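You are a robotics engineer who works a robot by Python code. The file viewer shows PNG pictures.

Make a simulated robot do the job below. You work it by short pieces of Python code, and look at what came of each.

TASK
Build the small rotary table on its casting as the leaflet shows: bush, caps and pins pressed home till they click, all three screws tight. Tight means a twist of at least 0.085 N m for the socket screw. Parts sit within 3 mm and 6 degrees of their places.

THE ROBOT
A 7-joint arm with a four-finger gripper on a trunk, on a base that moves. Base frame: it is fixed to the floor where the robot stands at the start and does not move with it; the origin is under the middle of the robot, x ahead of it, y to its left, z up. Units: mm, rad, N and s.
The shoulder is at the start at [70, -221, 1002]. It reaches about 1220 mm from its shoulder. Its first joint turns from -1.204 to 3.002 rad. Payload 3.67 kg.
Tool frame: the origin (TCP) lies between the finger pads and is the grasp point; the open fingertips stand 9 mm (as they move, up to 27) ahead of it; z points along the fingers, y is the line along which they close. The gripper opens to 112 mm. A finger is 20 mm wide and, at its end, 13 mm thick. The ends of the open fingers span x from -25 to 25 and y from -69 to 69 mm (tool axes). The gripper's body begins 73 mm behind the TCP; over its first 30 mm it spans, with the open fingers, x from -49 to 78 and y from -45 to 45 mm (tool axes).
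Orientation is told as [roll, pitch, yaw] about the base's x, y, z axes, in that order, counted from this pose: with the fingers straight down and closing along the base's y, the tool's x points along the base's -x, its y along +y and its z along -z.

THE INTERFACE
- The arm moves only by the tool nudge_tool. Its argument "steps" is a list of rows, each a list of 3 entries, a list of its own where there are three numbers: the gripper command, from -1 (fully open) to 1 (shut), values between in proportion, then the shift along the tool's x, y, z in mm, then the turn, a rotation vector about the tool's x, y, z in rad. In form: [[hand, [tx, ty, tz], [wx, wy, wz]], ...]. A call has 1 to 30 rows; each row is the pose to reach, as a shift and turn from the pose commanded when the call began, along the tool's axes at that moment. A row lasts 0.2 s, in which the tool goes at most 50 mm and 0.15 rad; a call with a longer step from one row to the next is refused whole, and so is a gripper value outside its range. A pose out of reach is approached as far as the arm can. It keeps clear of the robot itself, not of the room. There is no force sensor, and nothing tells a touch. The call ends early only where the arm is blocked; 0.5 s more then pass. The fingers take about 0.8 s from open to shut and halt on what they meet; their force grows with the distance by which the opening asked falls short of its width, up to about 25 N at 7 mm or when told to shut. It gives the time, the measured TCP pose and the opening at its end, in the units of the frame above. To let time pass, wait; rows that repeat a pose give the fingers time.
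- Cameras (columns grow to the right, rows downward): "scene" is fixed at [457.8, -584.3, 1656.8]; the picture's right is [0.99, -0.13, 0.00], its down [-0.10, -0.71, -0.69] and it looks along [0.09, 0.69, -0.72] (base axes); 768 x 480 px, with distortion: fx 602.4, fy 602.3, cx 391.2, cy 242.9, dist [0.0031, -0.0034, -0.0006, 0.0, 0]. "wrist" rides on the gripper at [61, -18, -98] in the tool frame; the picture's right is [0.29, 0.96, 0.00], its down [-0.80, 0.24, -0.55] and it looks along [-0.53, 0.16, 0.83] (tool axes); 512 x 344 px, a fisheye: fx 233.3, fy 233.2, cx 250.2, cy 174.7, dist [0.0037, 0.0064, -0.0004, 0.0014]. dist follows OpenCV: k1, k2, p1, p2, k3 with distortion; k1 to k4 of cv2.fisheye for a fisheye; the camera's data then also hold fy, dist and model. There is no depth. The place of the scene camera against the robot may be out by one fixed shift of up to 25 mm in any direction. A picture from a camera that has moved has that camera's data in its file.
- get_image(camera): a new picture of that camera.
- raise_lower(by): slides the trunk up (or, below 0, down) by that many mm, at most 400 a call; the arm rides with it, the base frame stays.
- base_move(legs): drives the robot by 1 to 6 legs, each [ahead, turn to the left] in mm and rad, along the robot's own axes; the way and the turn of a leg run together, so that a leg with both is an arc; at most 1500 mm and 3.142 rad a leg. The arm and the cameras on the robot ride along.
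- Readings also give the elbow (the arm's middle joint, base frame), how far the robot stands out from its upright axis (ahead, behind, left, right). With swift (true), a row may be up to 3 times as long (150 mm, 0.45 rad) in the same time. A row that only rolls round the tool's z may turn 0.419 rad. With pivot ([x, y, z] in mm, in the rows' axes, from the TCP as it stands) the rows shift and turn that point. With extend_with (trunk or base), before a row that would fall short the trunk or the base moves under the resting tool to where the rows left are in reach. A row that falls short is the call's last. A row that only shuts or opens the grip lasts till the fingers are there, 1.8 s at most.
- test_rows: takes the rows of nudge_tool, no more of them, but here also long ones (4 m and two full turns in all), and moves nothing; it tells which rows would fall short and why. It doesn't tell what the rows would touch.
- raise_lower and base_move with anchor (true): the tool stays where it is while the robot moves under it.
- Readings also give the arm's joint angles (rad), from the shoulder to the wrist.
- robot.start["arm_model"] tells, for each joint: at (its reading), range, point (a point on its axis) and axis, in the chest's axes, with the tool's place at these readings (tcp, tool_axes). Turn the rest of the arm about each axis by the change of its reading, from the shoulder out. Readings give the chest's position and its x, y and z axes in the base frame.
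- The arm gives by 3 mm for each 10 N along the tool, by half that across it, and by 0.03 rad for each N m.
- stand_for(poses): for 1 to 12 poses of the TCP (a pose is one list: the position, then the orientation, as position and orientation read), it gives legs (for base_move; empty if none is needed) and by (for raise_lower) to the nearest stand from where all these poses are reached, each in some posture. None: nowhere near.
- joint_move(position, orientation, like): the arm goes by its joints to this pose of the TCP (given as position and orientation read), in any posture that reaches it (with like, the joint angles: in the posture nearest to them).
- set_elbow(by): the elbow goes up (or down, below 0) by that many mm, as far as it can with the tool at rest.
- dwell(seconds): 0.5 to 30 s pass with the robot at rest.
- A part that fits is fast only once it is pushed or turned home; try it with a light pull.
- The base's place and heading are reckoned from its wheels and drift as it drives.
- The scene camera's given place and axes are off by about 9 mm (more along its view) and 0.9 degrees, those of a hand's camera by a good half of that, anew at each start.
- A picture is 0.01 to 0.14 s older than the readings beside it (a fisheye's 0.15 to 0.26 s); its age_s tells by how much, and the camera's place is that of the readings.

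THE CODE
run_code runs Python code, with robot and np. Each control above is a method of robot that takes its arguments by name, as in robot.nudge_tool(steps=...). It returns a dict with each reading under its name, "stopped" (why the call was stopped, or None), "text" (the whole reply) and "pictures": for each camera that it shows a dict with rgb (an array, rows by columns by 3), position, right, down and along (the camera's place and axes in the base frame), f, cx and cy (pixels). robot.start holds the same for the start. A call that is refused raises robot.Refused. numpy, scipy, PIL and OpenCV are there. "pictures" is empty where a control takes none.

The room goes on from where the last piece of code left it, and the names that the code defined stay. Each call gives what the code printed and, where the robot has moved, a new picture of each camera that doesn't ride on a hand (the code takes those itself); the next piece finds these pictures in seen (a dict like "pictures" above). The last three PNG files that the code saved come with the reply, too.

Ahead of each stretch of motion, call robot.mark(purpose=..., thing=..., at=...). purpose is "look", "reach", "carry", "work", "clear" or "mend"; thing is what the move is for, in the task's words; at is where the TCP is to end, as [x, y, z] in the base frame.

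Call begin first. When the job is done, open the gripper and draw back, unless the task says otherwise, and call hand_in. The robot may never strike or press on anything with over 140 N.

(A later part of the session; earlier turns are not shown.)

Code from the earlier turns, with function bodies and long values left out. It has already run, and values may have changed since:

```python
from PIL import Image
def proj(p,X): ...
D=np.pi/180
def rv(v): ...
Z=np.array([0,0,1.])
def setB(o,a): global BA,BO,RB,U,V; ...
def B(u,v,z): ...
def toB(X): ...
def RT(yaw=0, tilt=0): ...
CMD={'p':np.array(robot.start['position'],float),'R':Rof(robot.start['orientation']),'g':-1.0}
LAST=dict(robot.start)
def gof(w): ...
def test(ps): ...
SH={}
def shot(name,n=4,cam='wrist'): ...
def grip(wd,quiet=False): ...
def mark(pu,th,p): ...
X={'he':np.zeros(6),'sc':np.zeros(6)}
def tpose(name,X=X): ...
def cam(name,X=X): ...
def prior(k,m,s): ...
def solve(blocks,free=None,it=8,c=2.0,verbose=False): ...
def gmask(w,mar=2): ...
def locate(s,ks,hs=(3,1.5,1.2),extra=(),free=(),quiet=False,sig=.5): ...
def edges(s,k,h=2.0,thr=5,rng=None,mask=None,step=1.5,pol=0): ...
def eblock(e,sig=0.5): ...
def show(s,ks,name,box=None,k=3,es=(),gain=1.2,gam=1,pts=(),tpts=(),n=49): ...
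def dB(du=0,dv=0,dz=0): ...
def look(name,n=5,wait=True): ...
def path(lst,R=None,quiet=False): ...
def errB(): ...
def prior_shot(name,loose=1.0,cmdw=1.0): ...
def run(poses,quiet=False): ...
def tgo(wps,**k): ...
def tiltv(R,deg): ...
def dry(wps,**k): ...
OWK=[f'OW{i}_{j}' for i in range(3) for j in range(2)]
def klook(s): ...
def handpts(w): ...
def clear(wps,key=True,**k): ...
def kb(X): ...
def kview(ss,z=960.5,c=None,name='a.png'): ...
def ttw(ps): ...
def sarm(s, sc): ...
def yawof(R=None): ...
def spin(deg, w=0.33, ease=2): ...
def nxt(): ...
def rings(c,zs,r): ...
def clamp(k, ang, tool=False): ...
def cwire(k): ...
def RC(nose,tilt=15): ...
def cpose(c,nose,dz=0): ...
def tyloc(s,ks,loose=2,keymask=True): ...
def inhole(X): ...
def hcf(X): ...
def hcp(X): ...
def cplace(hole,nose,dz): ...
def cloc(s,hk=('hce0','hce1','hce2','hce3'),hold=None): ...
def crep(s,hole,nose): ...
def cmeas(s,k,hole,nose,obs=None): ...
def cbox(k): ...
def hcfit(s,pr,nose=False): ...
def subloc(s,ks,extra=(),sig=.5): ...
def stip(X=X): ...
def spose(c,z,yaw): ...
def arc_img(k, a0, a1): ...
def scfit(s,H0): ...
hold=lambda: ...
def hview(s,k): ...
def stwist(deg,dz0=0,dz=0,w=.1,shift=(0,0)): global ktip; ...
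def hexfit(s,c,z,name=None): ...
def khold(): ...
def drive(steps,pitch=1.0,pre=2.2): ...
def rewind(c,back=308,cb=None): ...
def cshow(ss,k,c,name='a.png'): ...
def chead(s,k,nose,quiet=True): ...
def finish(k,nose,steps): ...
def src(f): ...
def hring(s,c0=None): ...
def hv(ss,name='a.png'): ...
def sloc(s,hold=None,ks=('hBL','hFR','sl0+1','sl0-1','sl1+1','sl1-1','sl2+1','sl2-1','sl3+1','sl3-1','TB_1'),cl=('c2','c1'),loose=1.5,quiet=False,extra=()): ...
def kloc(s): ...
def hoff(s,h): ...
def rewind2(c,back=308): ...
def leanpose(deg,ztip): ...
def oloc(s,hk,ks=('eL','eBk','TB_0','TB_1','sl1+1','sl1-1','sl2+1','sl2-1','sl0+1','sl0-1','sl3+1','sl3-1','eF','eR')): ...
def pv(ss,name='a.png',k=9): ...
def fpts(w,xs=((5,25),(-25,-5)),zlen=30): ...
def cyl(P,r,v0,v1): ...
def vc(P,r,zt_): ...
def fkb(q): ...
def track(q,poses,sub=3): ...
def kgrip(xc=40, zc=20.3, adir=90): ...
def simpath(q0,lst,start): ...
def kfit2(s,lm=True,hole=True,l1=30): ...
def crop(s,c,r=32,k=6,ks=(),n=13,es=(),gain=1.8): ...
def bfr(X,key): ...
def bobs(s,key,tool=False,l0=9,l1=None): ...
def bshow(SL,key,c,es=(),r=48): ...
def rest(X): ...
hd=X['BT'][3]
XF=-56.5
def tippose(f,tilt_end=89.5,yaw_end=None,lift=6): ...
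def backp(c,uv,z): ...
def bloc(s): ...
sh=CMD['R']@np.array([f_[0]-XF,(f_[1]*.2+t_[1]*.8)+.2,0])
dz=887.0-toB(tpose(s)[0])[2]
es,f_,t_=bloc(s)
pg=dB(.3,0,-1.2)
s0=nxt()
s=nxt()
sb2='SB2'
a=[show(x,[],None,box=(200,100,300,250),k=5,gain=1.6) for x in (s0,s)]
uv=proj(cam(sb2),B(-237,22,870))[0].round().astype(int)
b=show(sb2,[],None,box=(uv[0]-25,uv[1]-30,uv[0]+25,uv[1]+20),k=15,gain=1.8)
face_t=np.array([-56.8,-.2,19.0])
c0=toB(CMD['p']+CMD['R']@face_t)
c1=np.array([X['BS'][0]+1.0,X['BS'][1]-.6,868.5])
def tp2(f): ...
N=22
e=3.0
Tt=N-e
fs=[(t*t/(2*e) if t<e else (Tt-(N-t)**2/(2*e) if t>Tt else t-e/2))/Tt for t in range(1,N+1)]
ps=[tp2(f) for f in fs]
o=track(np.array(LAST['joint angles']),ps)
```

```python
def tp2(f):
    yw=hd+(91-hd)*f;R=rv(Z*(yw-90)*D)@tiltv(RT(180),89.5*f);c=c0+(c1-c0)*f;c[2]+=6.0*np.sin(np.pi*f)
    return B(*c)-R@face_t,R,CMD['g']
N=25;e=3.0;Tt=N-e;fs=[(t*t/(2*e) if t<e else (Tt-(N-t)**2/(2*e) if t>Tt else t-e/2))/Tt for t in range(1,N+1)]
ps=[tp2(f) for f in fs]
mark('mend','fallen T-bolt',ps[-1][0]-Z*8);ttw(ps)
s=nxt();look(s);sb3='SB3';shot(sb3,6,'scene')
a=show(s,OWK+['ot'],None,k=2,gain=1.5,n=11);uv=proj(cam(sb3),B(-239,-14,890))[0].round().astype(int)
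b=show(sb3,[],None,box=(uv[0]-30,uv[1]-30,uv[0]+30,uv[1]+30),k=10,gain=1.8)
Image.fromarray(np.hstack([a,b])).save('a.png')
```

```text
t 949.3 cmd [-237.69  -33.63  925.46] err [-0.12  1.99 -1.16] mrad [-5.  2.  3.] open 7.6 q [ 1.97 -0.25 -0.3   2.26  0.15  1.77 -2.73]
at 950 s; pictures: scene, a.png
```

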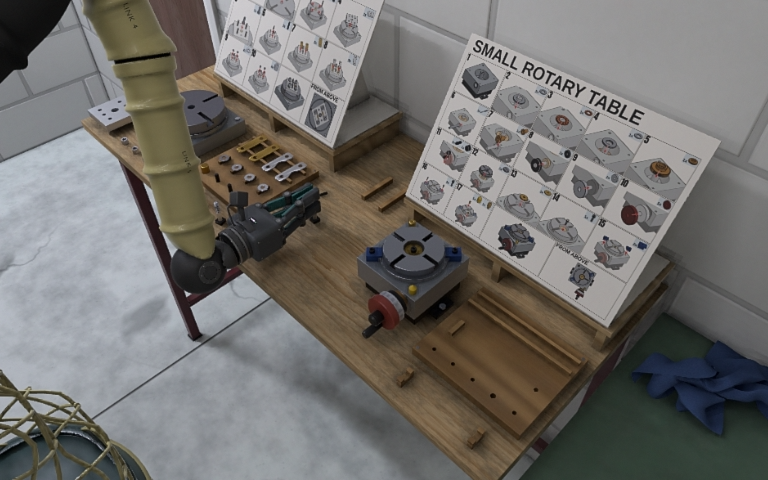

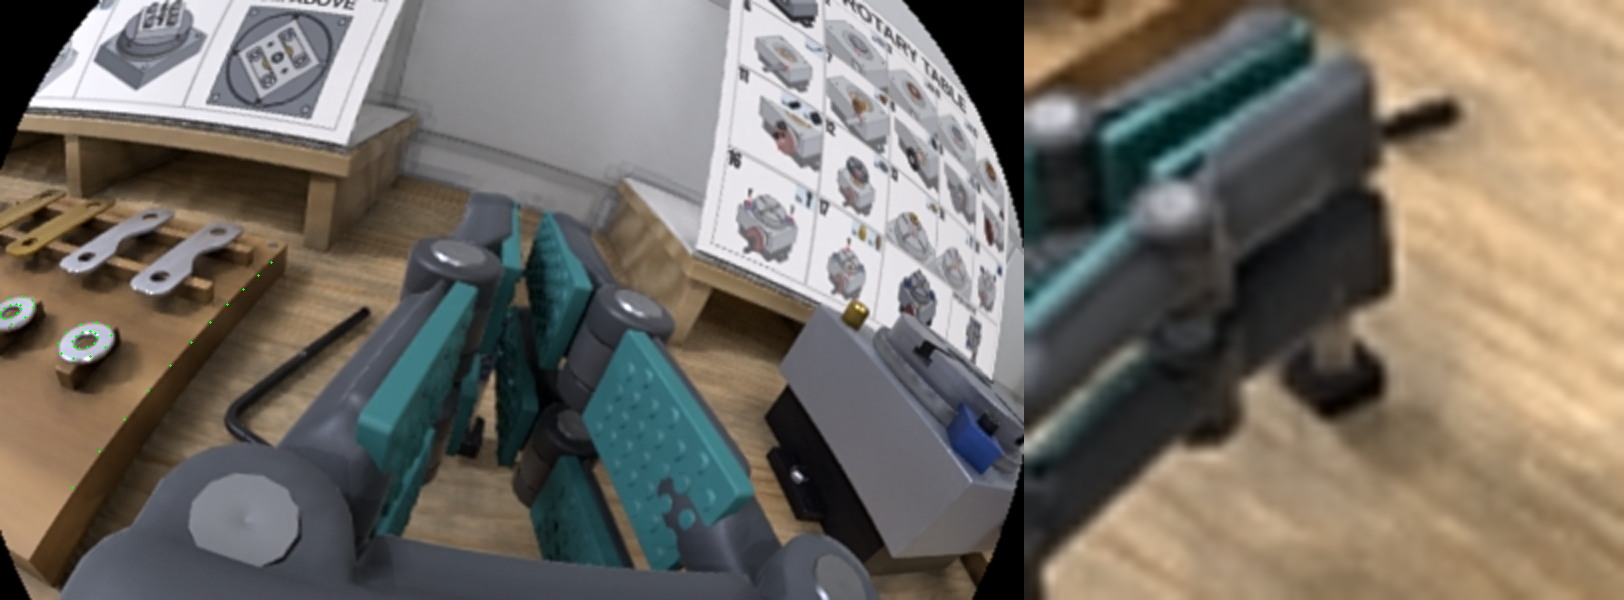

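```python
klook.__code__;es=locate(s,OWK+['ot']);
RBH=np.array([[0,0,1.],[0,-1,0],[1,0,0]]).T   # bolt z along tool x
RBH=rv(np.array([0,-4.4*D,0]))@np.array([[0,0,1.],[0,-1,0],[1,0,0]]);print(RBH)
X['BH']=np.r_[face_t,0,0,0.]
ob=bobs(s,'BH',True)
a=[show(x,[o[1] for o in ob],None,box=(215,180,265,240),k=10,gain=2.2,n=5) for x in ('W349',s)]
t,R=tpose(s);o_,R_=bfr(X,'BH');a_,b_,h_=X['BD'][:3]/[2.1,2.1,1]
P=np.array([t+R@(o_+R_@np.array([x,y,z])) for x in (-a_,a_) for y in (-b_,b_) for z in (0,h_)]+[t+R@(o_+R_@np.array([0,0,z])) for z in range(8,50,5)])
print('head corners z',P[:8,2].round(1),'face',toB(t+R@o_),'axis',(R@R_[:,2])@RB)
b=show(sb3,[P],None,box=(uv[0]-15,uv[1]-15,uv[0]+15,uv[1]+15),k=20,gain=1.8)
Image.fromarray(np.hstack(a+[b])).save('a.png')
```

```text
W350 tcp [-237.97  -32.85  925.53] d [-0.28  0.78  0.06] mrad [-12.62   0.35  -3.13] sd [0.17 0.24 0.3  1.4  1.45 1.22] res 0.2019166740549296
[[-0.08  0.    1.  ]
 [ 0.   -1.    0.  ]
 [ 1.    0.    0.08]]
head corners z [869.  875.4 869.  875.4 867.6 874.  867.6 874. ] face [-238.46  -15.07  868.33] axis [-0.   0.1  1. ]
at 950 s; pictures: a.png
```

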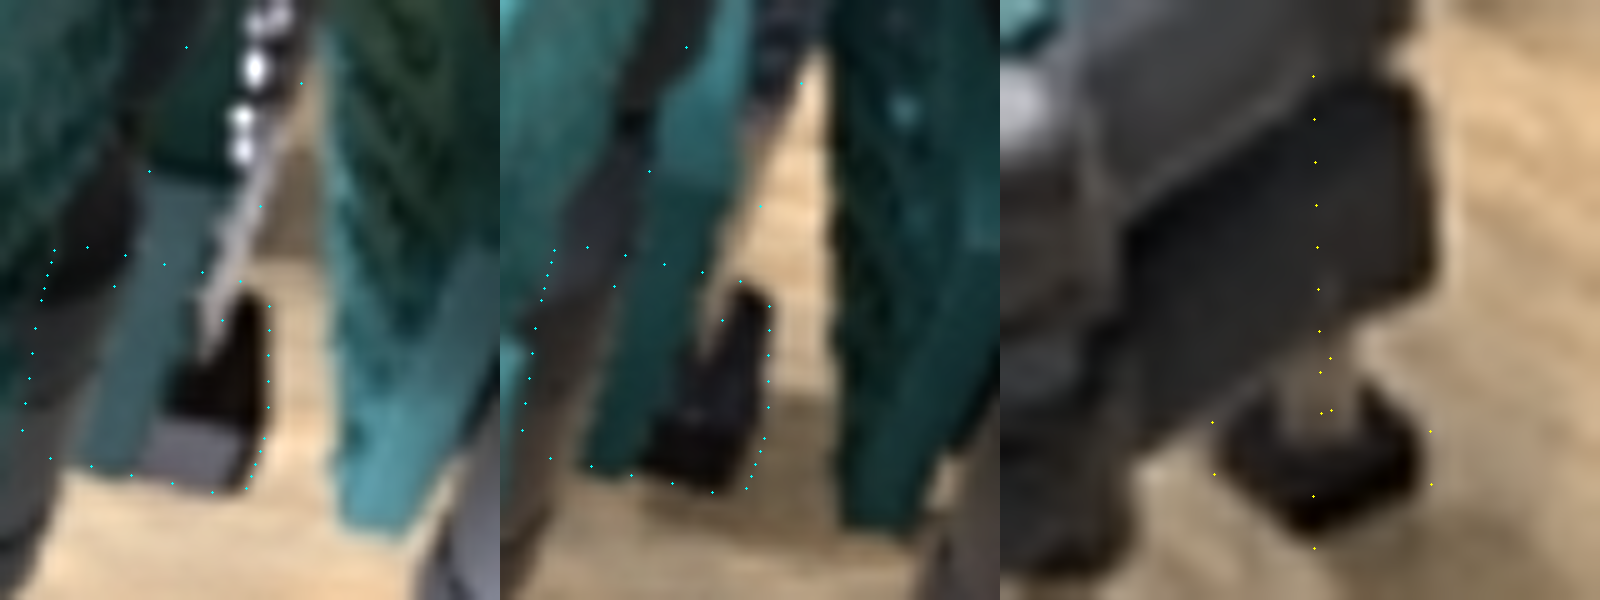

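```python
cf=CMD['p']+CMD['R']@face_t;R2=rv(CMD['R'][:,1]*1.8*D)@CMD['R'];print((R2[:,2])@RB)
pE=cf+RB@np.array([-.7,.4,-7.9])-R2@face_t
print(min(toB(pE+R2@q)[2] for q in handpts(7.6)))
mark('mend','fallen T-bolt',pE)
tgo([(pE+Z*2.5,R2,None,3),(pE,R2,None,1.2)],w=.02,blend=.5)
s=nxt();look(s);es=locate(s,OWK+['ot']);t,R=tpose(s);print('face',toB(t+R@face_t),errB())
sb4='SB4';shot(sb4,6,'scene')
a=[show(x,[o[1] for o in ob],None,box=(215,180,265,240),k=10,gain=2.2,n=5) for x in ('W350',s)]
b=show(sb4,[],None,box=(uv[0]-15,uv[1]-15,uv[0]+15,uv[1]+15),k=20,gain=1.8)
Image.fromarray(np.hstack(a+[b])).save('a.png')
```

```text
[-0.02  1.    0.02]
865.0175796503727
t 951.1 cmd [-238.36  -35.01  916.95] err [-2.54  1.21 -1.65] mrad [-2.  2.  4.] open 7.6 q [ 1.94 -0.24 -0.3   2.24  0.18  1.81 -2.73]
W351 tcp [-239.3   -34.1   917.12] d [-0.94  0.9   0.16] mrad [-10.7    1.15  -3.35] sd [0.17 0.25 0.29 1.38 1.42 1.25] res 0.1788688599250136
face [-239.85  -14.43  860.55] [-2.6   1.14 -1.45]
at 952 s; pictures: scene, a.png
```

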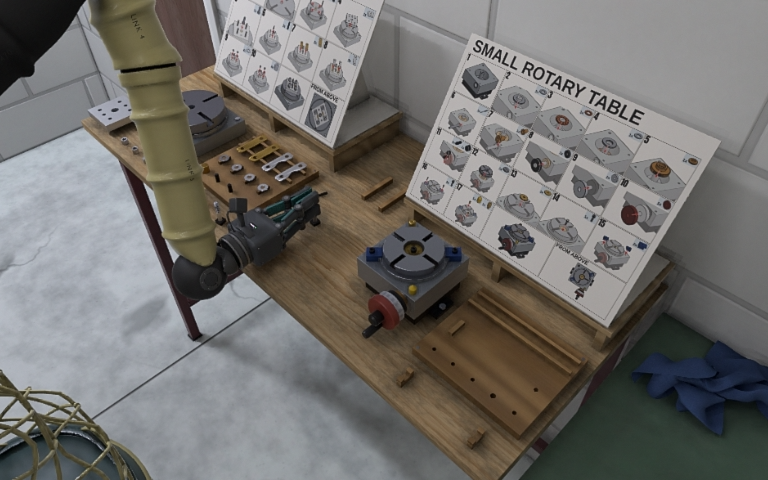

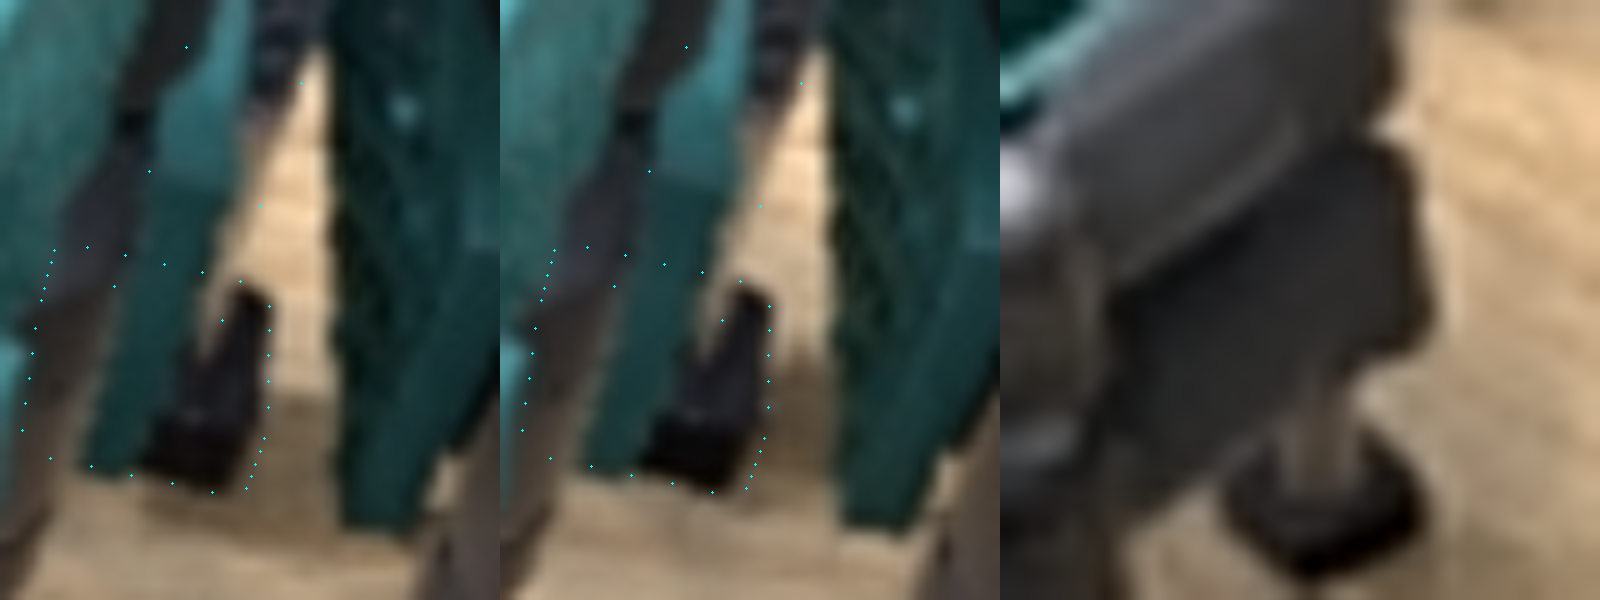

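```python
mark('mend','fallen T-bolt',dB(0,0,-.8))
pg=dB(0,0,-.8);R_=CMD['R']
run([(pg,R_,CMD['g']),(pg,R_,CMD['g']),(pg,R_,gof(11)),(pg,R_,gof(24))])
s=nxt();look(s);es=locate(s,OWK+['ot'])
X['BN']=X['BS'].copy();ob2=bobs(s,'BN')
show(s,[o[1] for o in ob2],'a.png',box=(190,130,300,250),k=8,gain=1.8,n=7)
```

```text
t 952.9 cmd [-238.36  -35.01  916.15] err [-0.73  0.44  0.75] mrad [-4.  2.  3.] open 23.6 q [ 1.94 -0.24 -0.3   2.24  0.18  1.81 -2.73]
W352 tcp [-238.73  -34.7   916.75] d [-0.37  0.3   0.59] mrad [-11.3   -0.27  -3.42] sd [0.17 0.25 0.29 1.38 1.43 1.26] res 0.19739356285643692
at 953 s; pictures: scene, a.png
```

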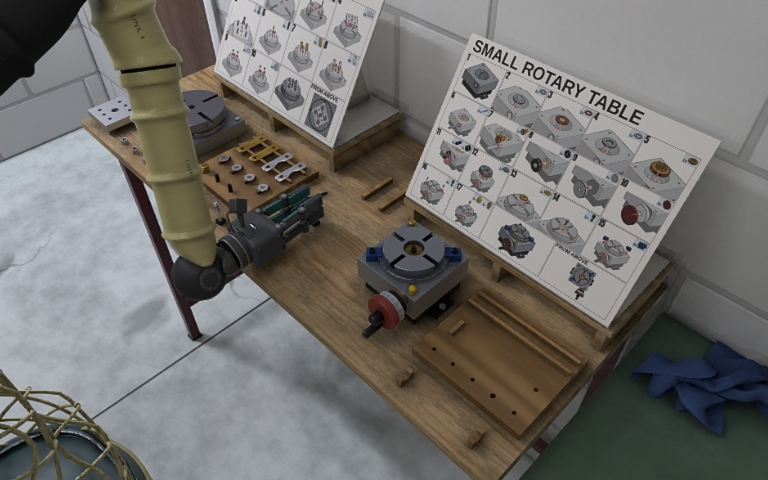

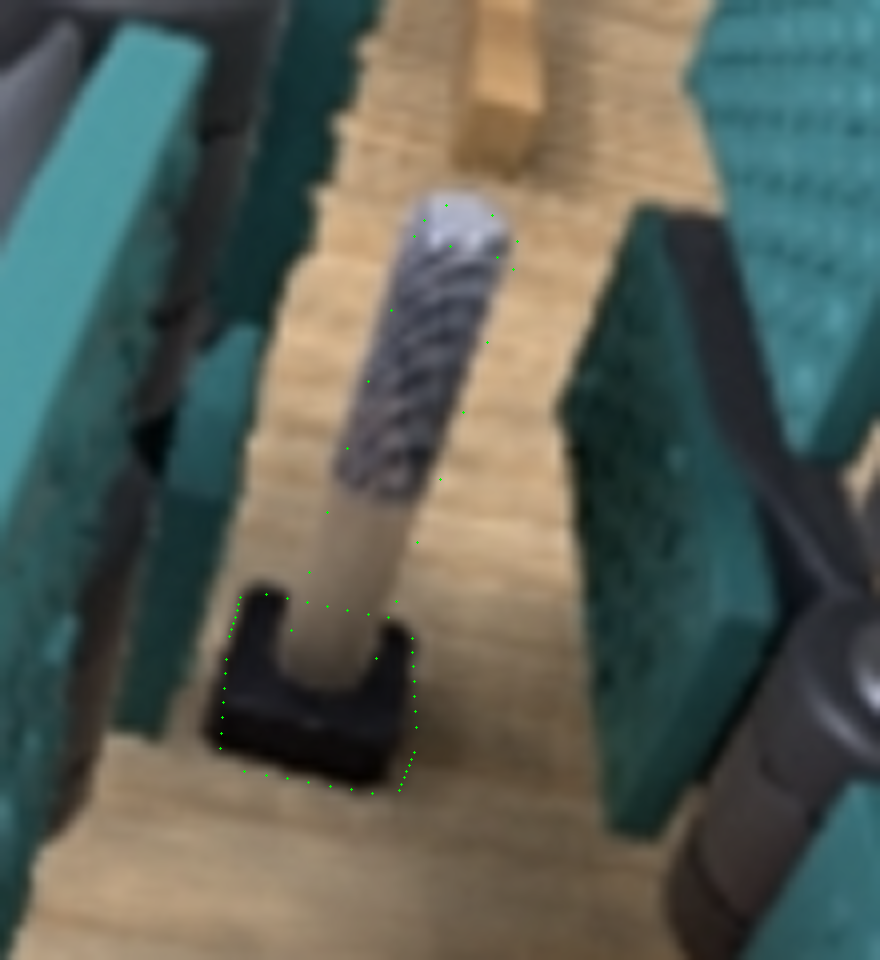

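```python
wp=[(dB(0,-22,10),None,None,12),(B(-238,-85,975),tiltv(RT(181),82),None,30),(B(-238,-115,1050),tiltv(RT(181),66),112,36)]
print(dry(wp),clear(wp,key=False))
mark('clear','fallen T-bolt',wp[-1][0]);tgo(wp,blend=12)
s=nxt();look(s);sF='SF';shot(sF,8,'scene')
Image.fromarray(show(s,[],None,box=(0,0,512,344),k=2,gain=1.4)).save('a.png')
s_first=min([n for n in SH if SH[n]['cam']=='scene' and n[1:].isdigit()],key=lambda n:int(n[1:]));print(s_first)
Image.fromarray(np.vstack([show(x,[],None,box=(70,60,620,470),k=2,gain=1.5) for x in (s_first,sF)])).save('b.png')
```

```text
(8, 'would fall short: row 6, 7, 8 (row 6: joint 4 at its end (1 is at the shoulder); short by 8.0 mm and 0.017 rad; the last pose is in reach with the trunk moved by 100.0 mm; with extend_with the robot looks for a place from which th') {'bench': (5.7, 0), 'cast': (107.6, 4), 'table': (133.6, 4), 'handle': (178.2, 4), 'tray': (265.4, 4), 'cl1': (234.6, 4), 'cl2': (110.0, 4), 'sc2': (119.7, 4), 'sc1': (243.2, 4), 'hw': (173.3, 4)}
Traceback (most recent call last):
  File "code373", line 3, in <module>
    mark('clear','fallen T-bolt',wp[-1][0]);tgo(wp,blend=12)
                                            ~~~^^^^^^^^^^^^^
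  File "code88", line 15, in tgo
    if 'every row is in reach' not in t: raise RuntimeError(t)
                                         ^^^^^^^^^^^^^^^^^^^^^
RuntimeError: would fall short: row 6, 7, 8 (row 6: joint 4 at its end (1 is at the shoulder); short by 8.0 mm and 0.017 rad; the last pose is in reach with the trunk moved by 100.0 mm; with extend_with the robot looks for a place from which the rows are in reach)
at 953 s; pictures: scene
```

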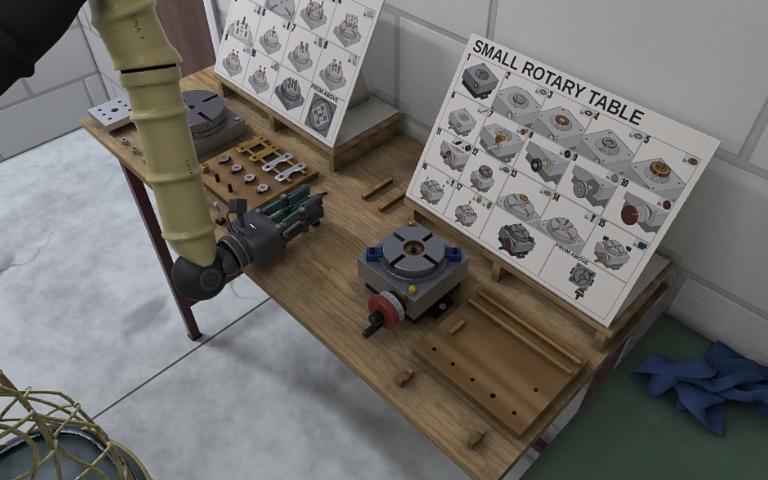

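```python
wp=[(dB(0,-22,10),None,None,12),(B(-238,-66,975),tiltv(RT(181),82),None,30),(B(-238,-66,1045),tiltv(RT(181),62),112,30)]
print(dry(wp))
mark('clear','fallen T-bolt',wp[-1][0]);tgo(wp,blend=12)
s=nxt();look(s);sF='SF';shot(sF,8,'scene')
Image.fromarray(show(s,[],None,box=(0,0,512,344),k=2,gain=1.4)).save('a.png')
s_first=min([n for n in SH if SH[n]['cam']=='scene' and n[1:].isdigit()],key=lambda n:int(n[1:]));print(s_first)
Image.fromarray(np.vstack([show(x,[],None,box=(70,60,620,470),k=2,gain=1.5) for x in (s_first,sF)])).save('b.png')
```

```text
(8, 'every row is in reach')
t 955.5 cmd [-238.  -66. 1045.] err [-0.74  2.48  0.8 ] mrad [ 3.  2. -2.] open 112.2 q [ 2.51 -0.24 -0.29  2.46 -0.21  1.02 -2.73]
S0
at 956 s; pictures: scene, a.png, b.png
```

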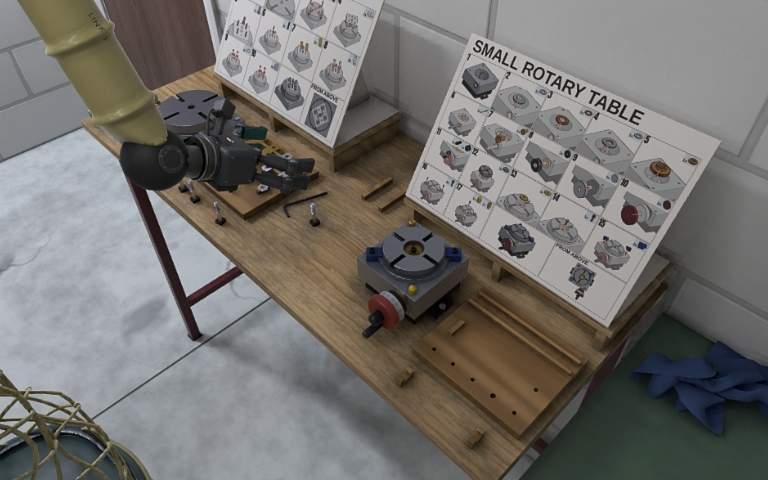

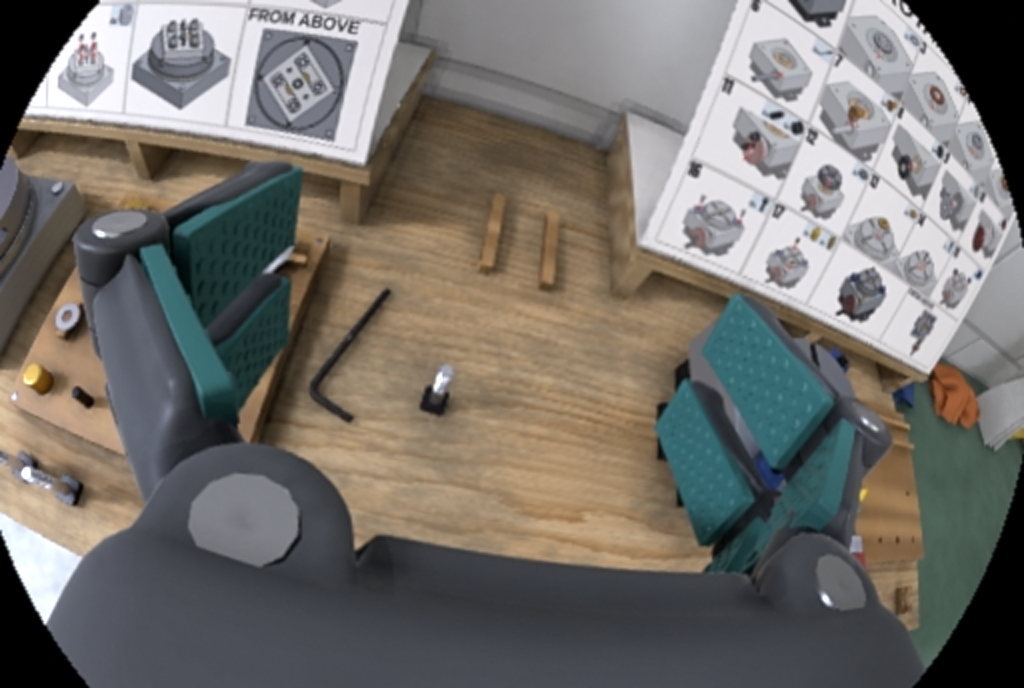

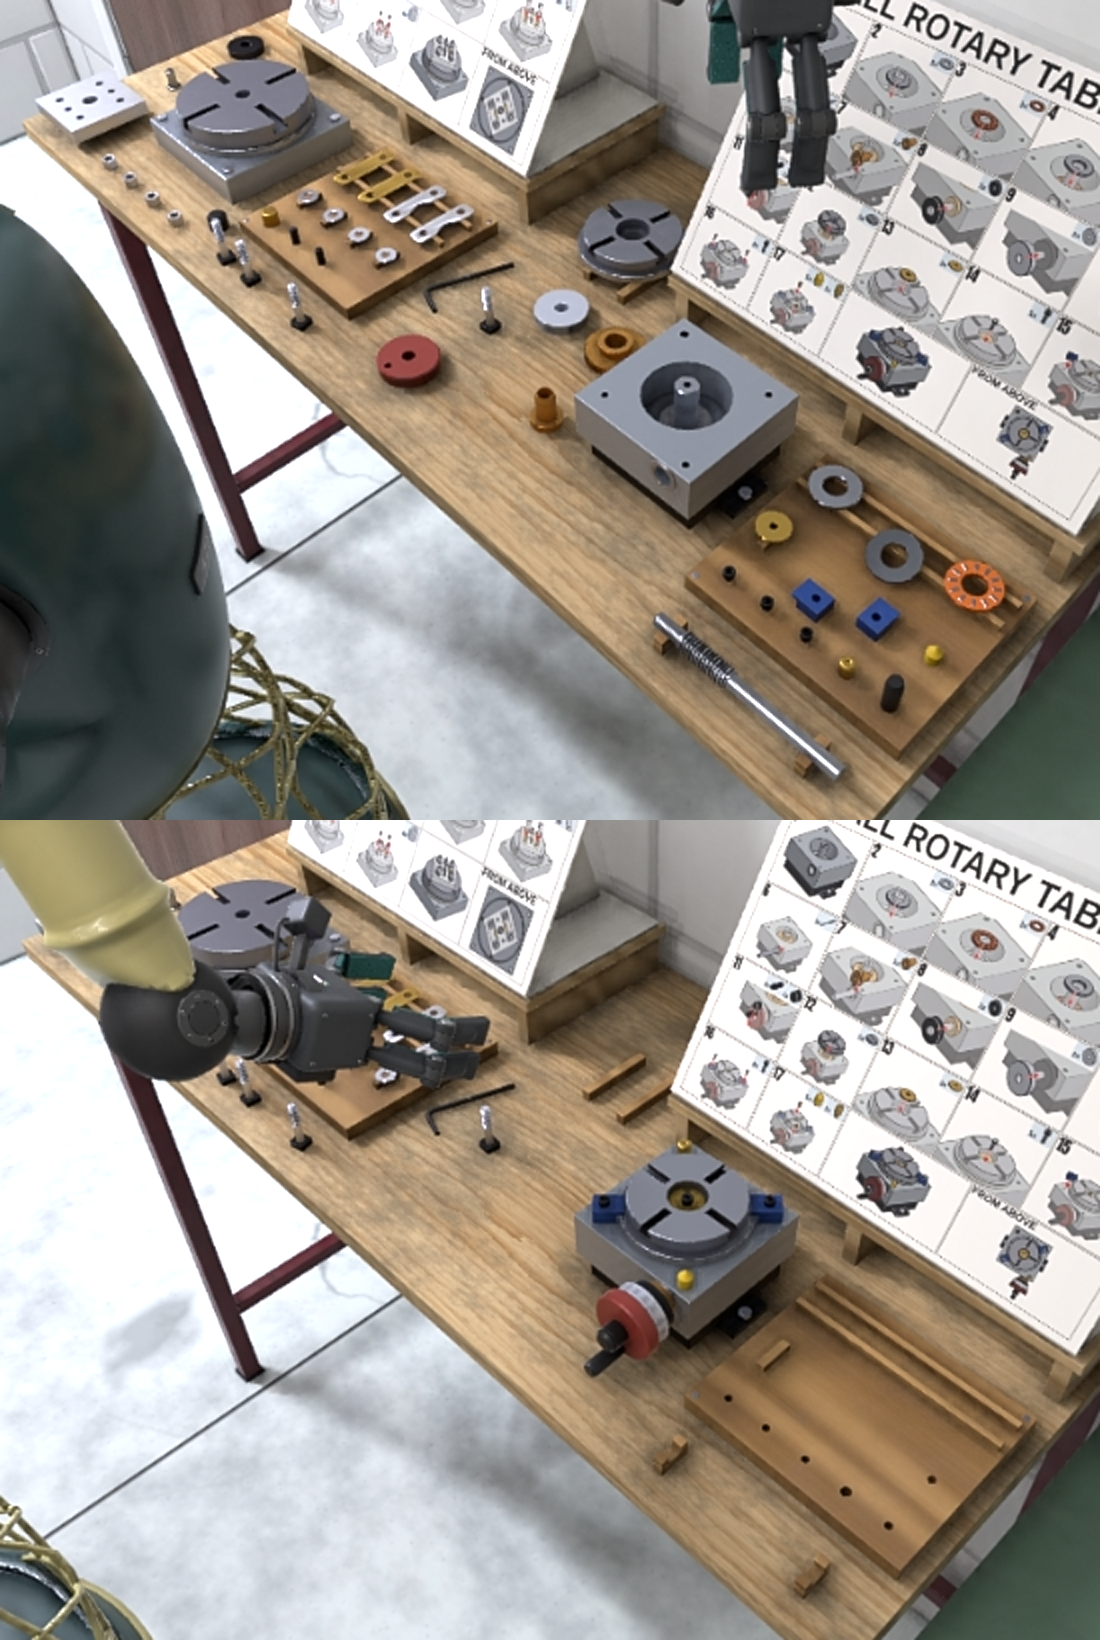

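```python
a=show('W342',[],None,box=(170,0,370,110),k=5,gain=1.1);b=show(sF,[],None,box=(340,210,490,350),k=4,gain=1.6)[:550]
Image.fromarray(np.hstack([a,b])).save('a.png')
Image.fromarray(np.hstack([show(x,[],None,box=(80,70,345,240),k=3,gain=1.5) for x in ('S0','SK1')])).save('b.png')
for x in ('W350','W339'):
    pass
c=show('W350',[],None,box=(380,130,512,290),k=5,gain=1.5);d=show('W339',[],None,box=(10,0,200,160),k=5,gain=1.5)
Image.fromarray(np.hstack([c,d])).save('c.png')
```

```text
at 956 s; pictures: a.png, b.png, c.png
```

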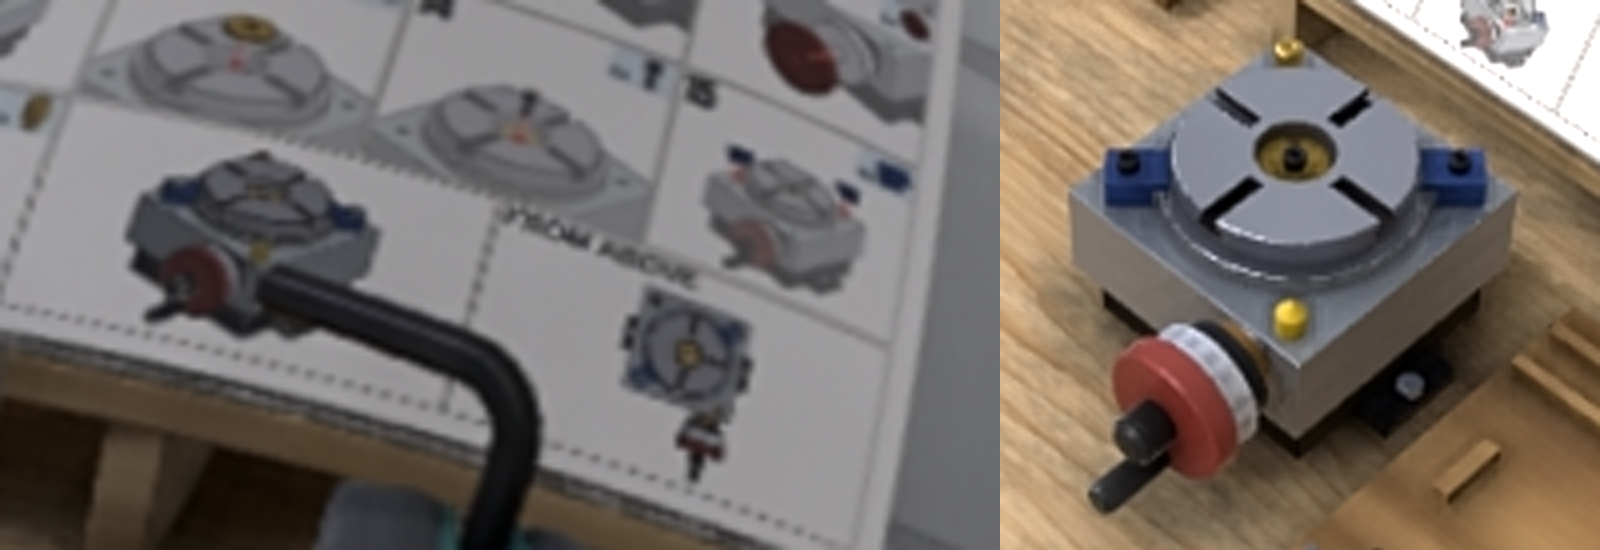

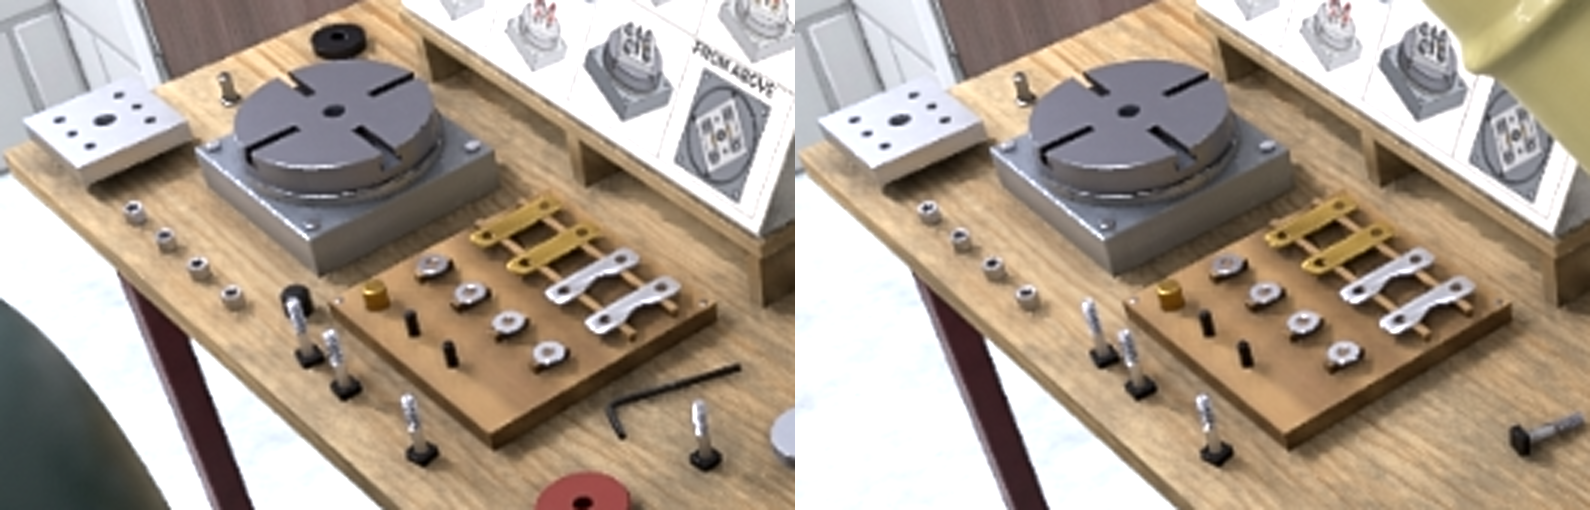

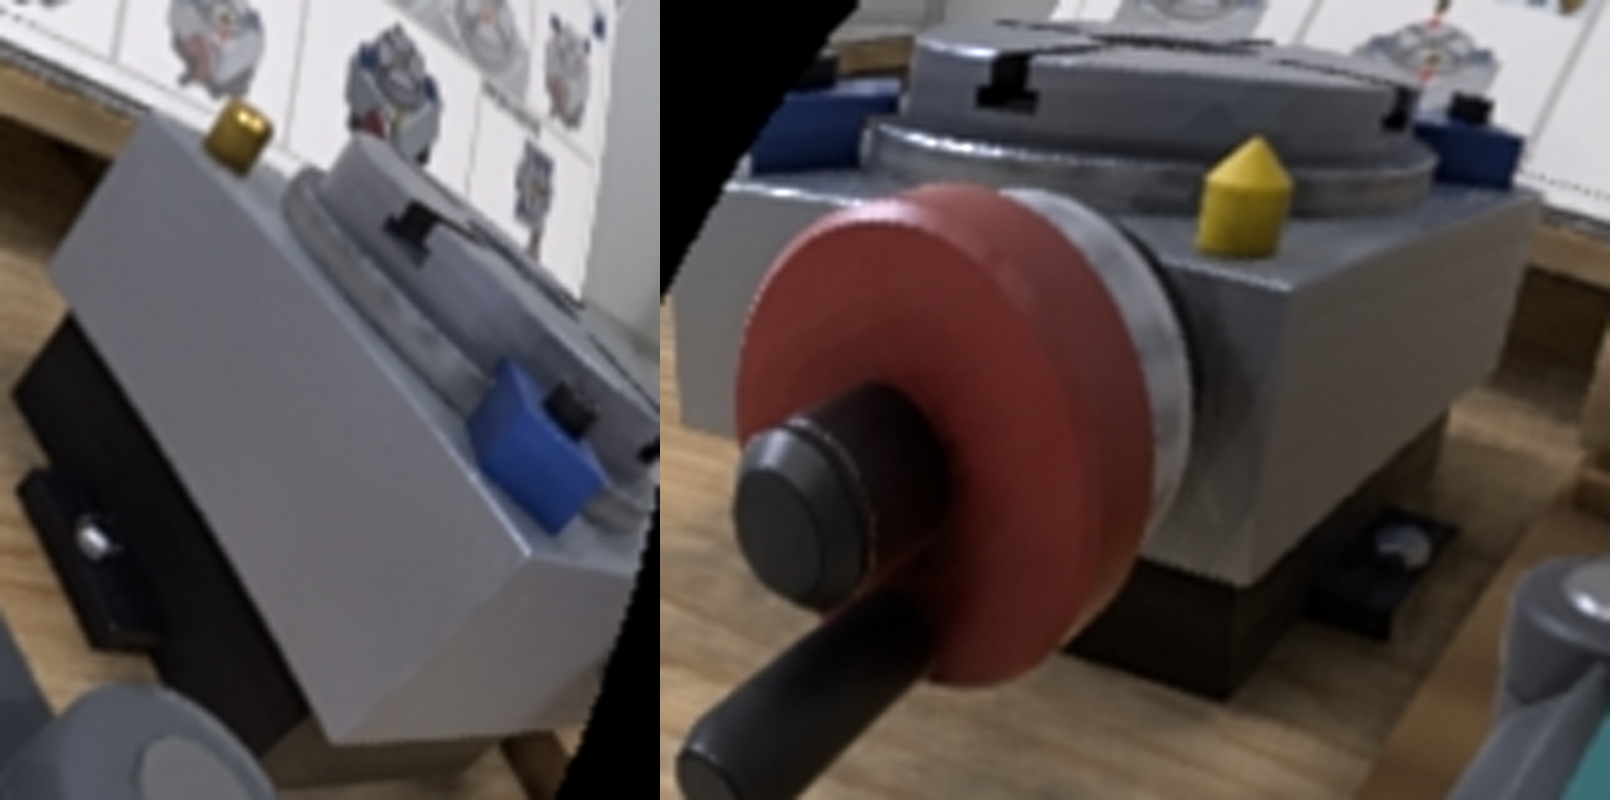

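Request:
hand_in()

```text
Handed in.
```

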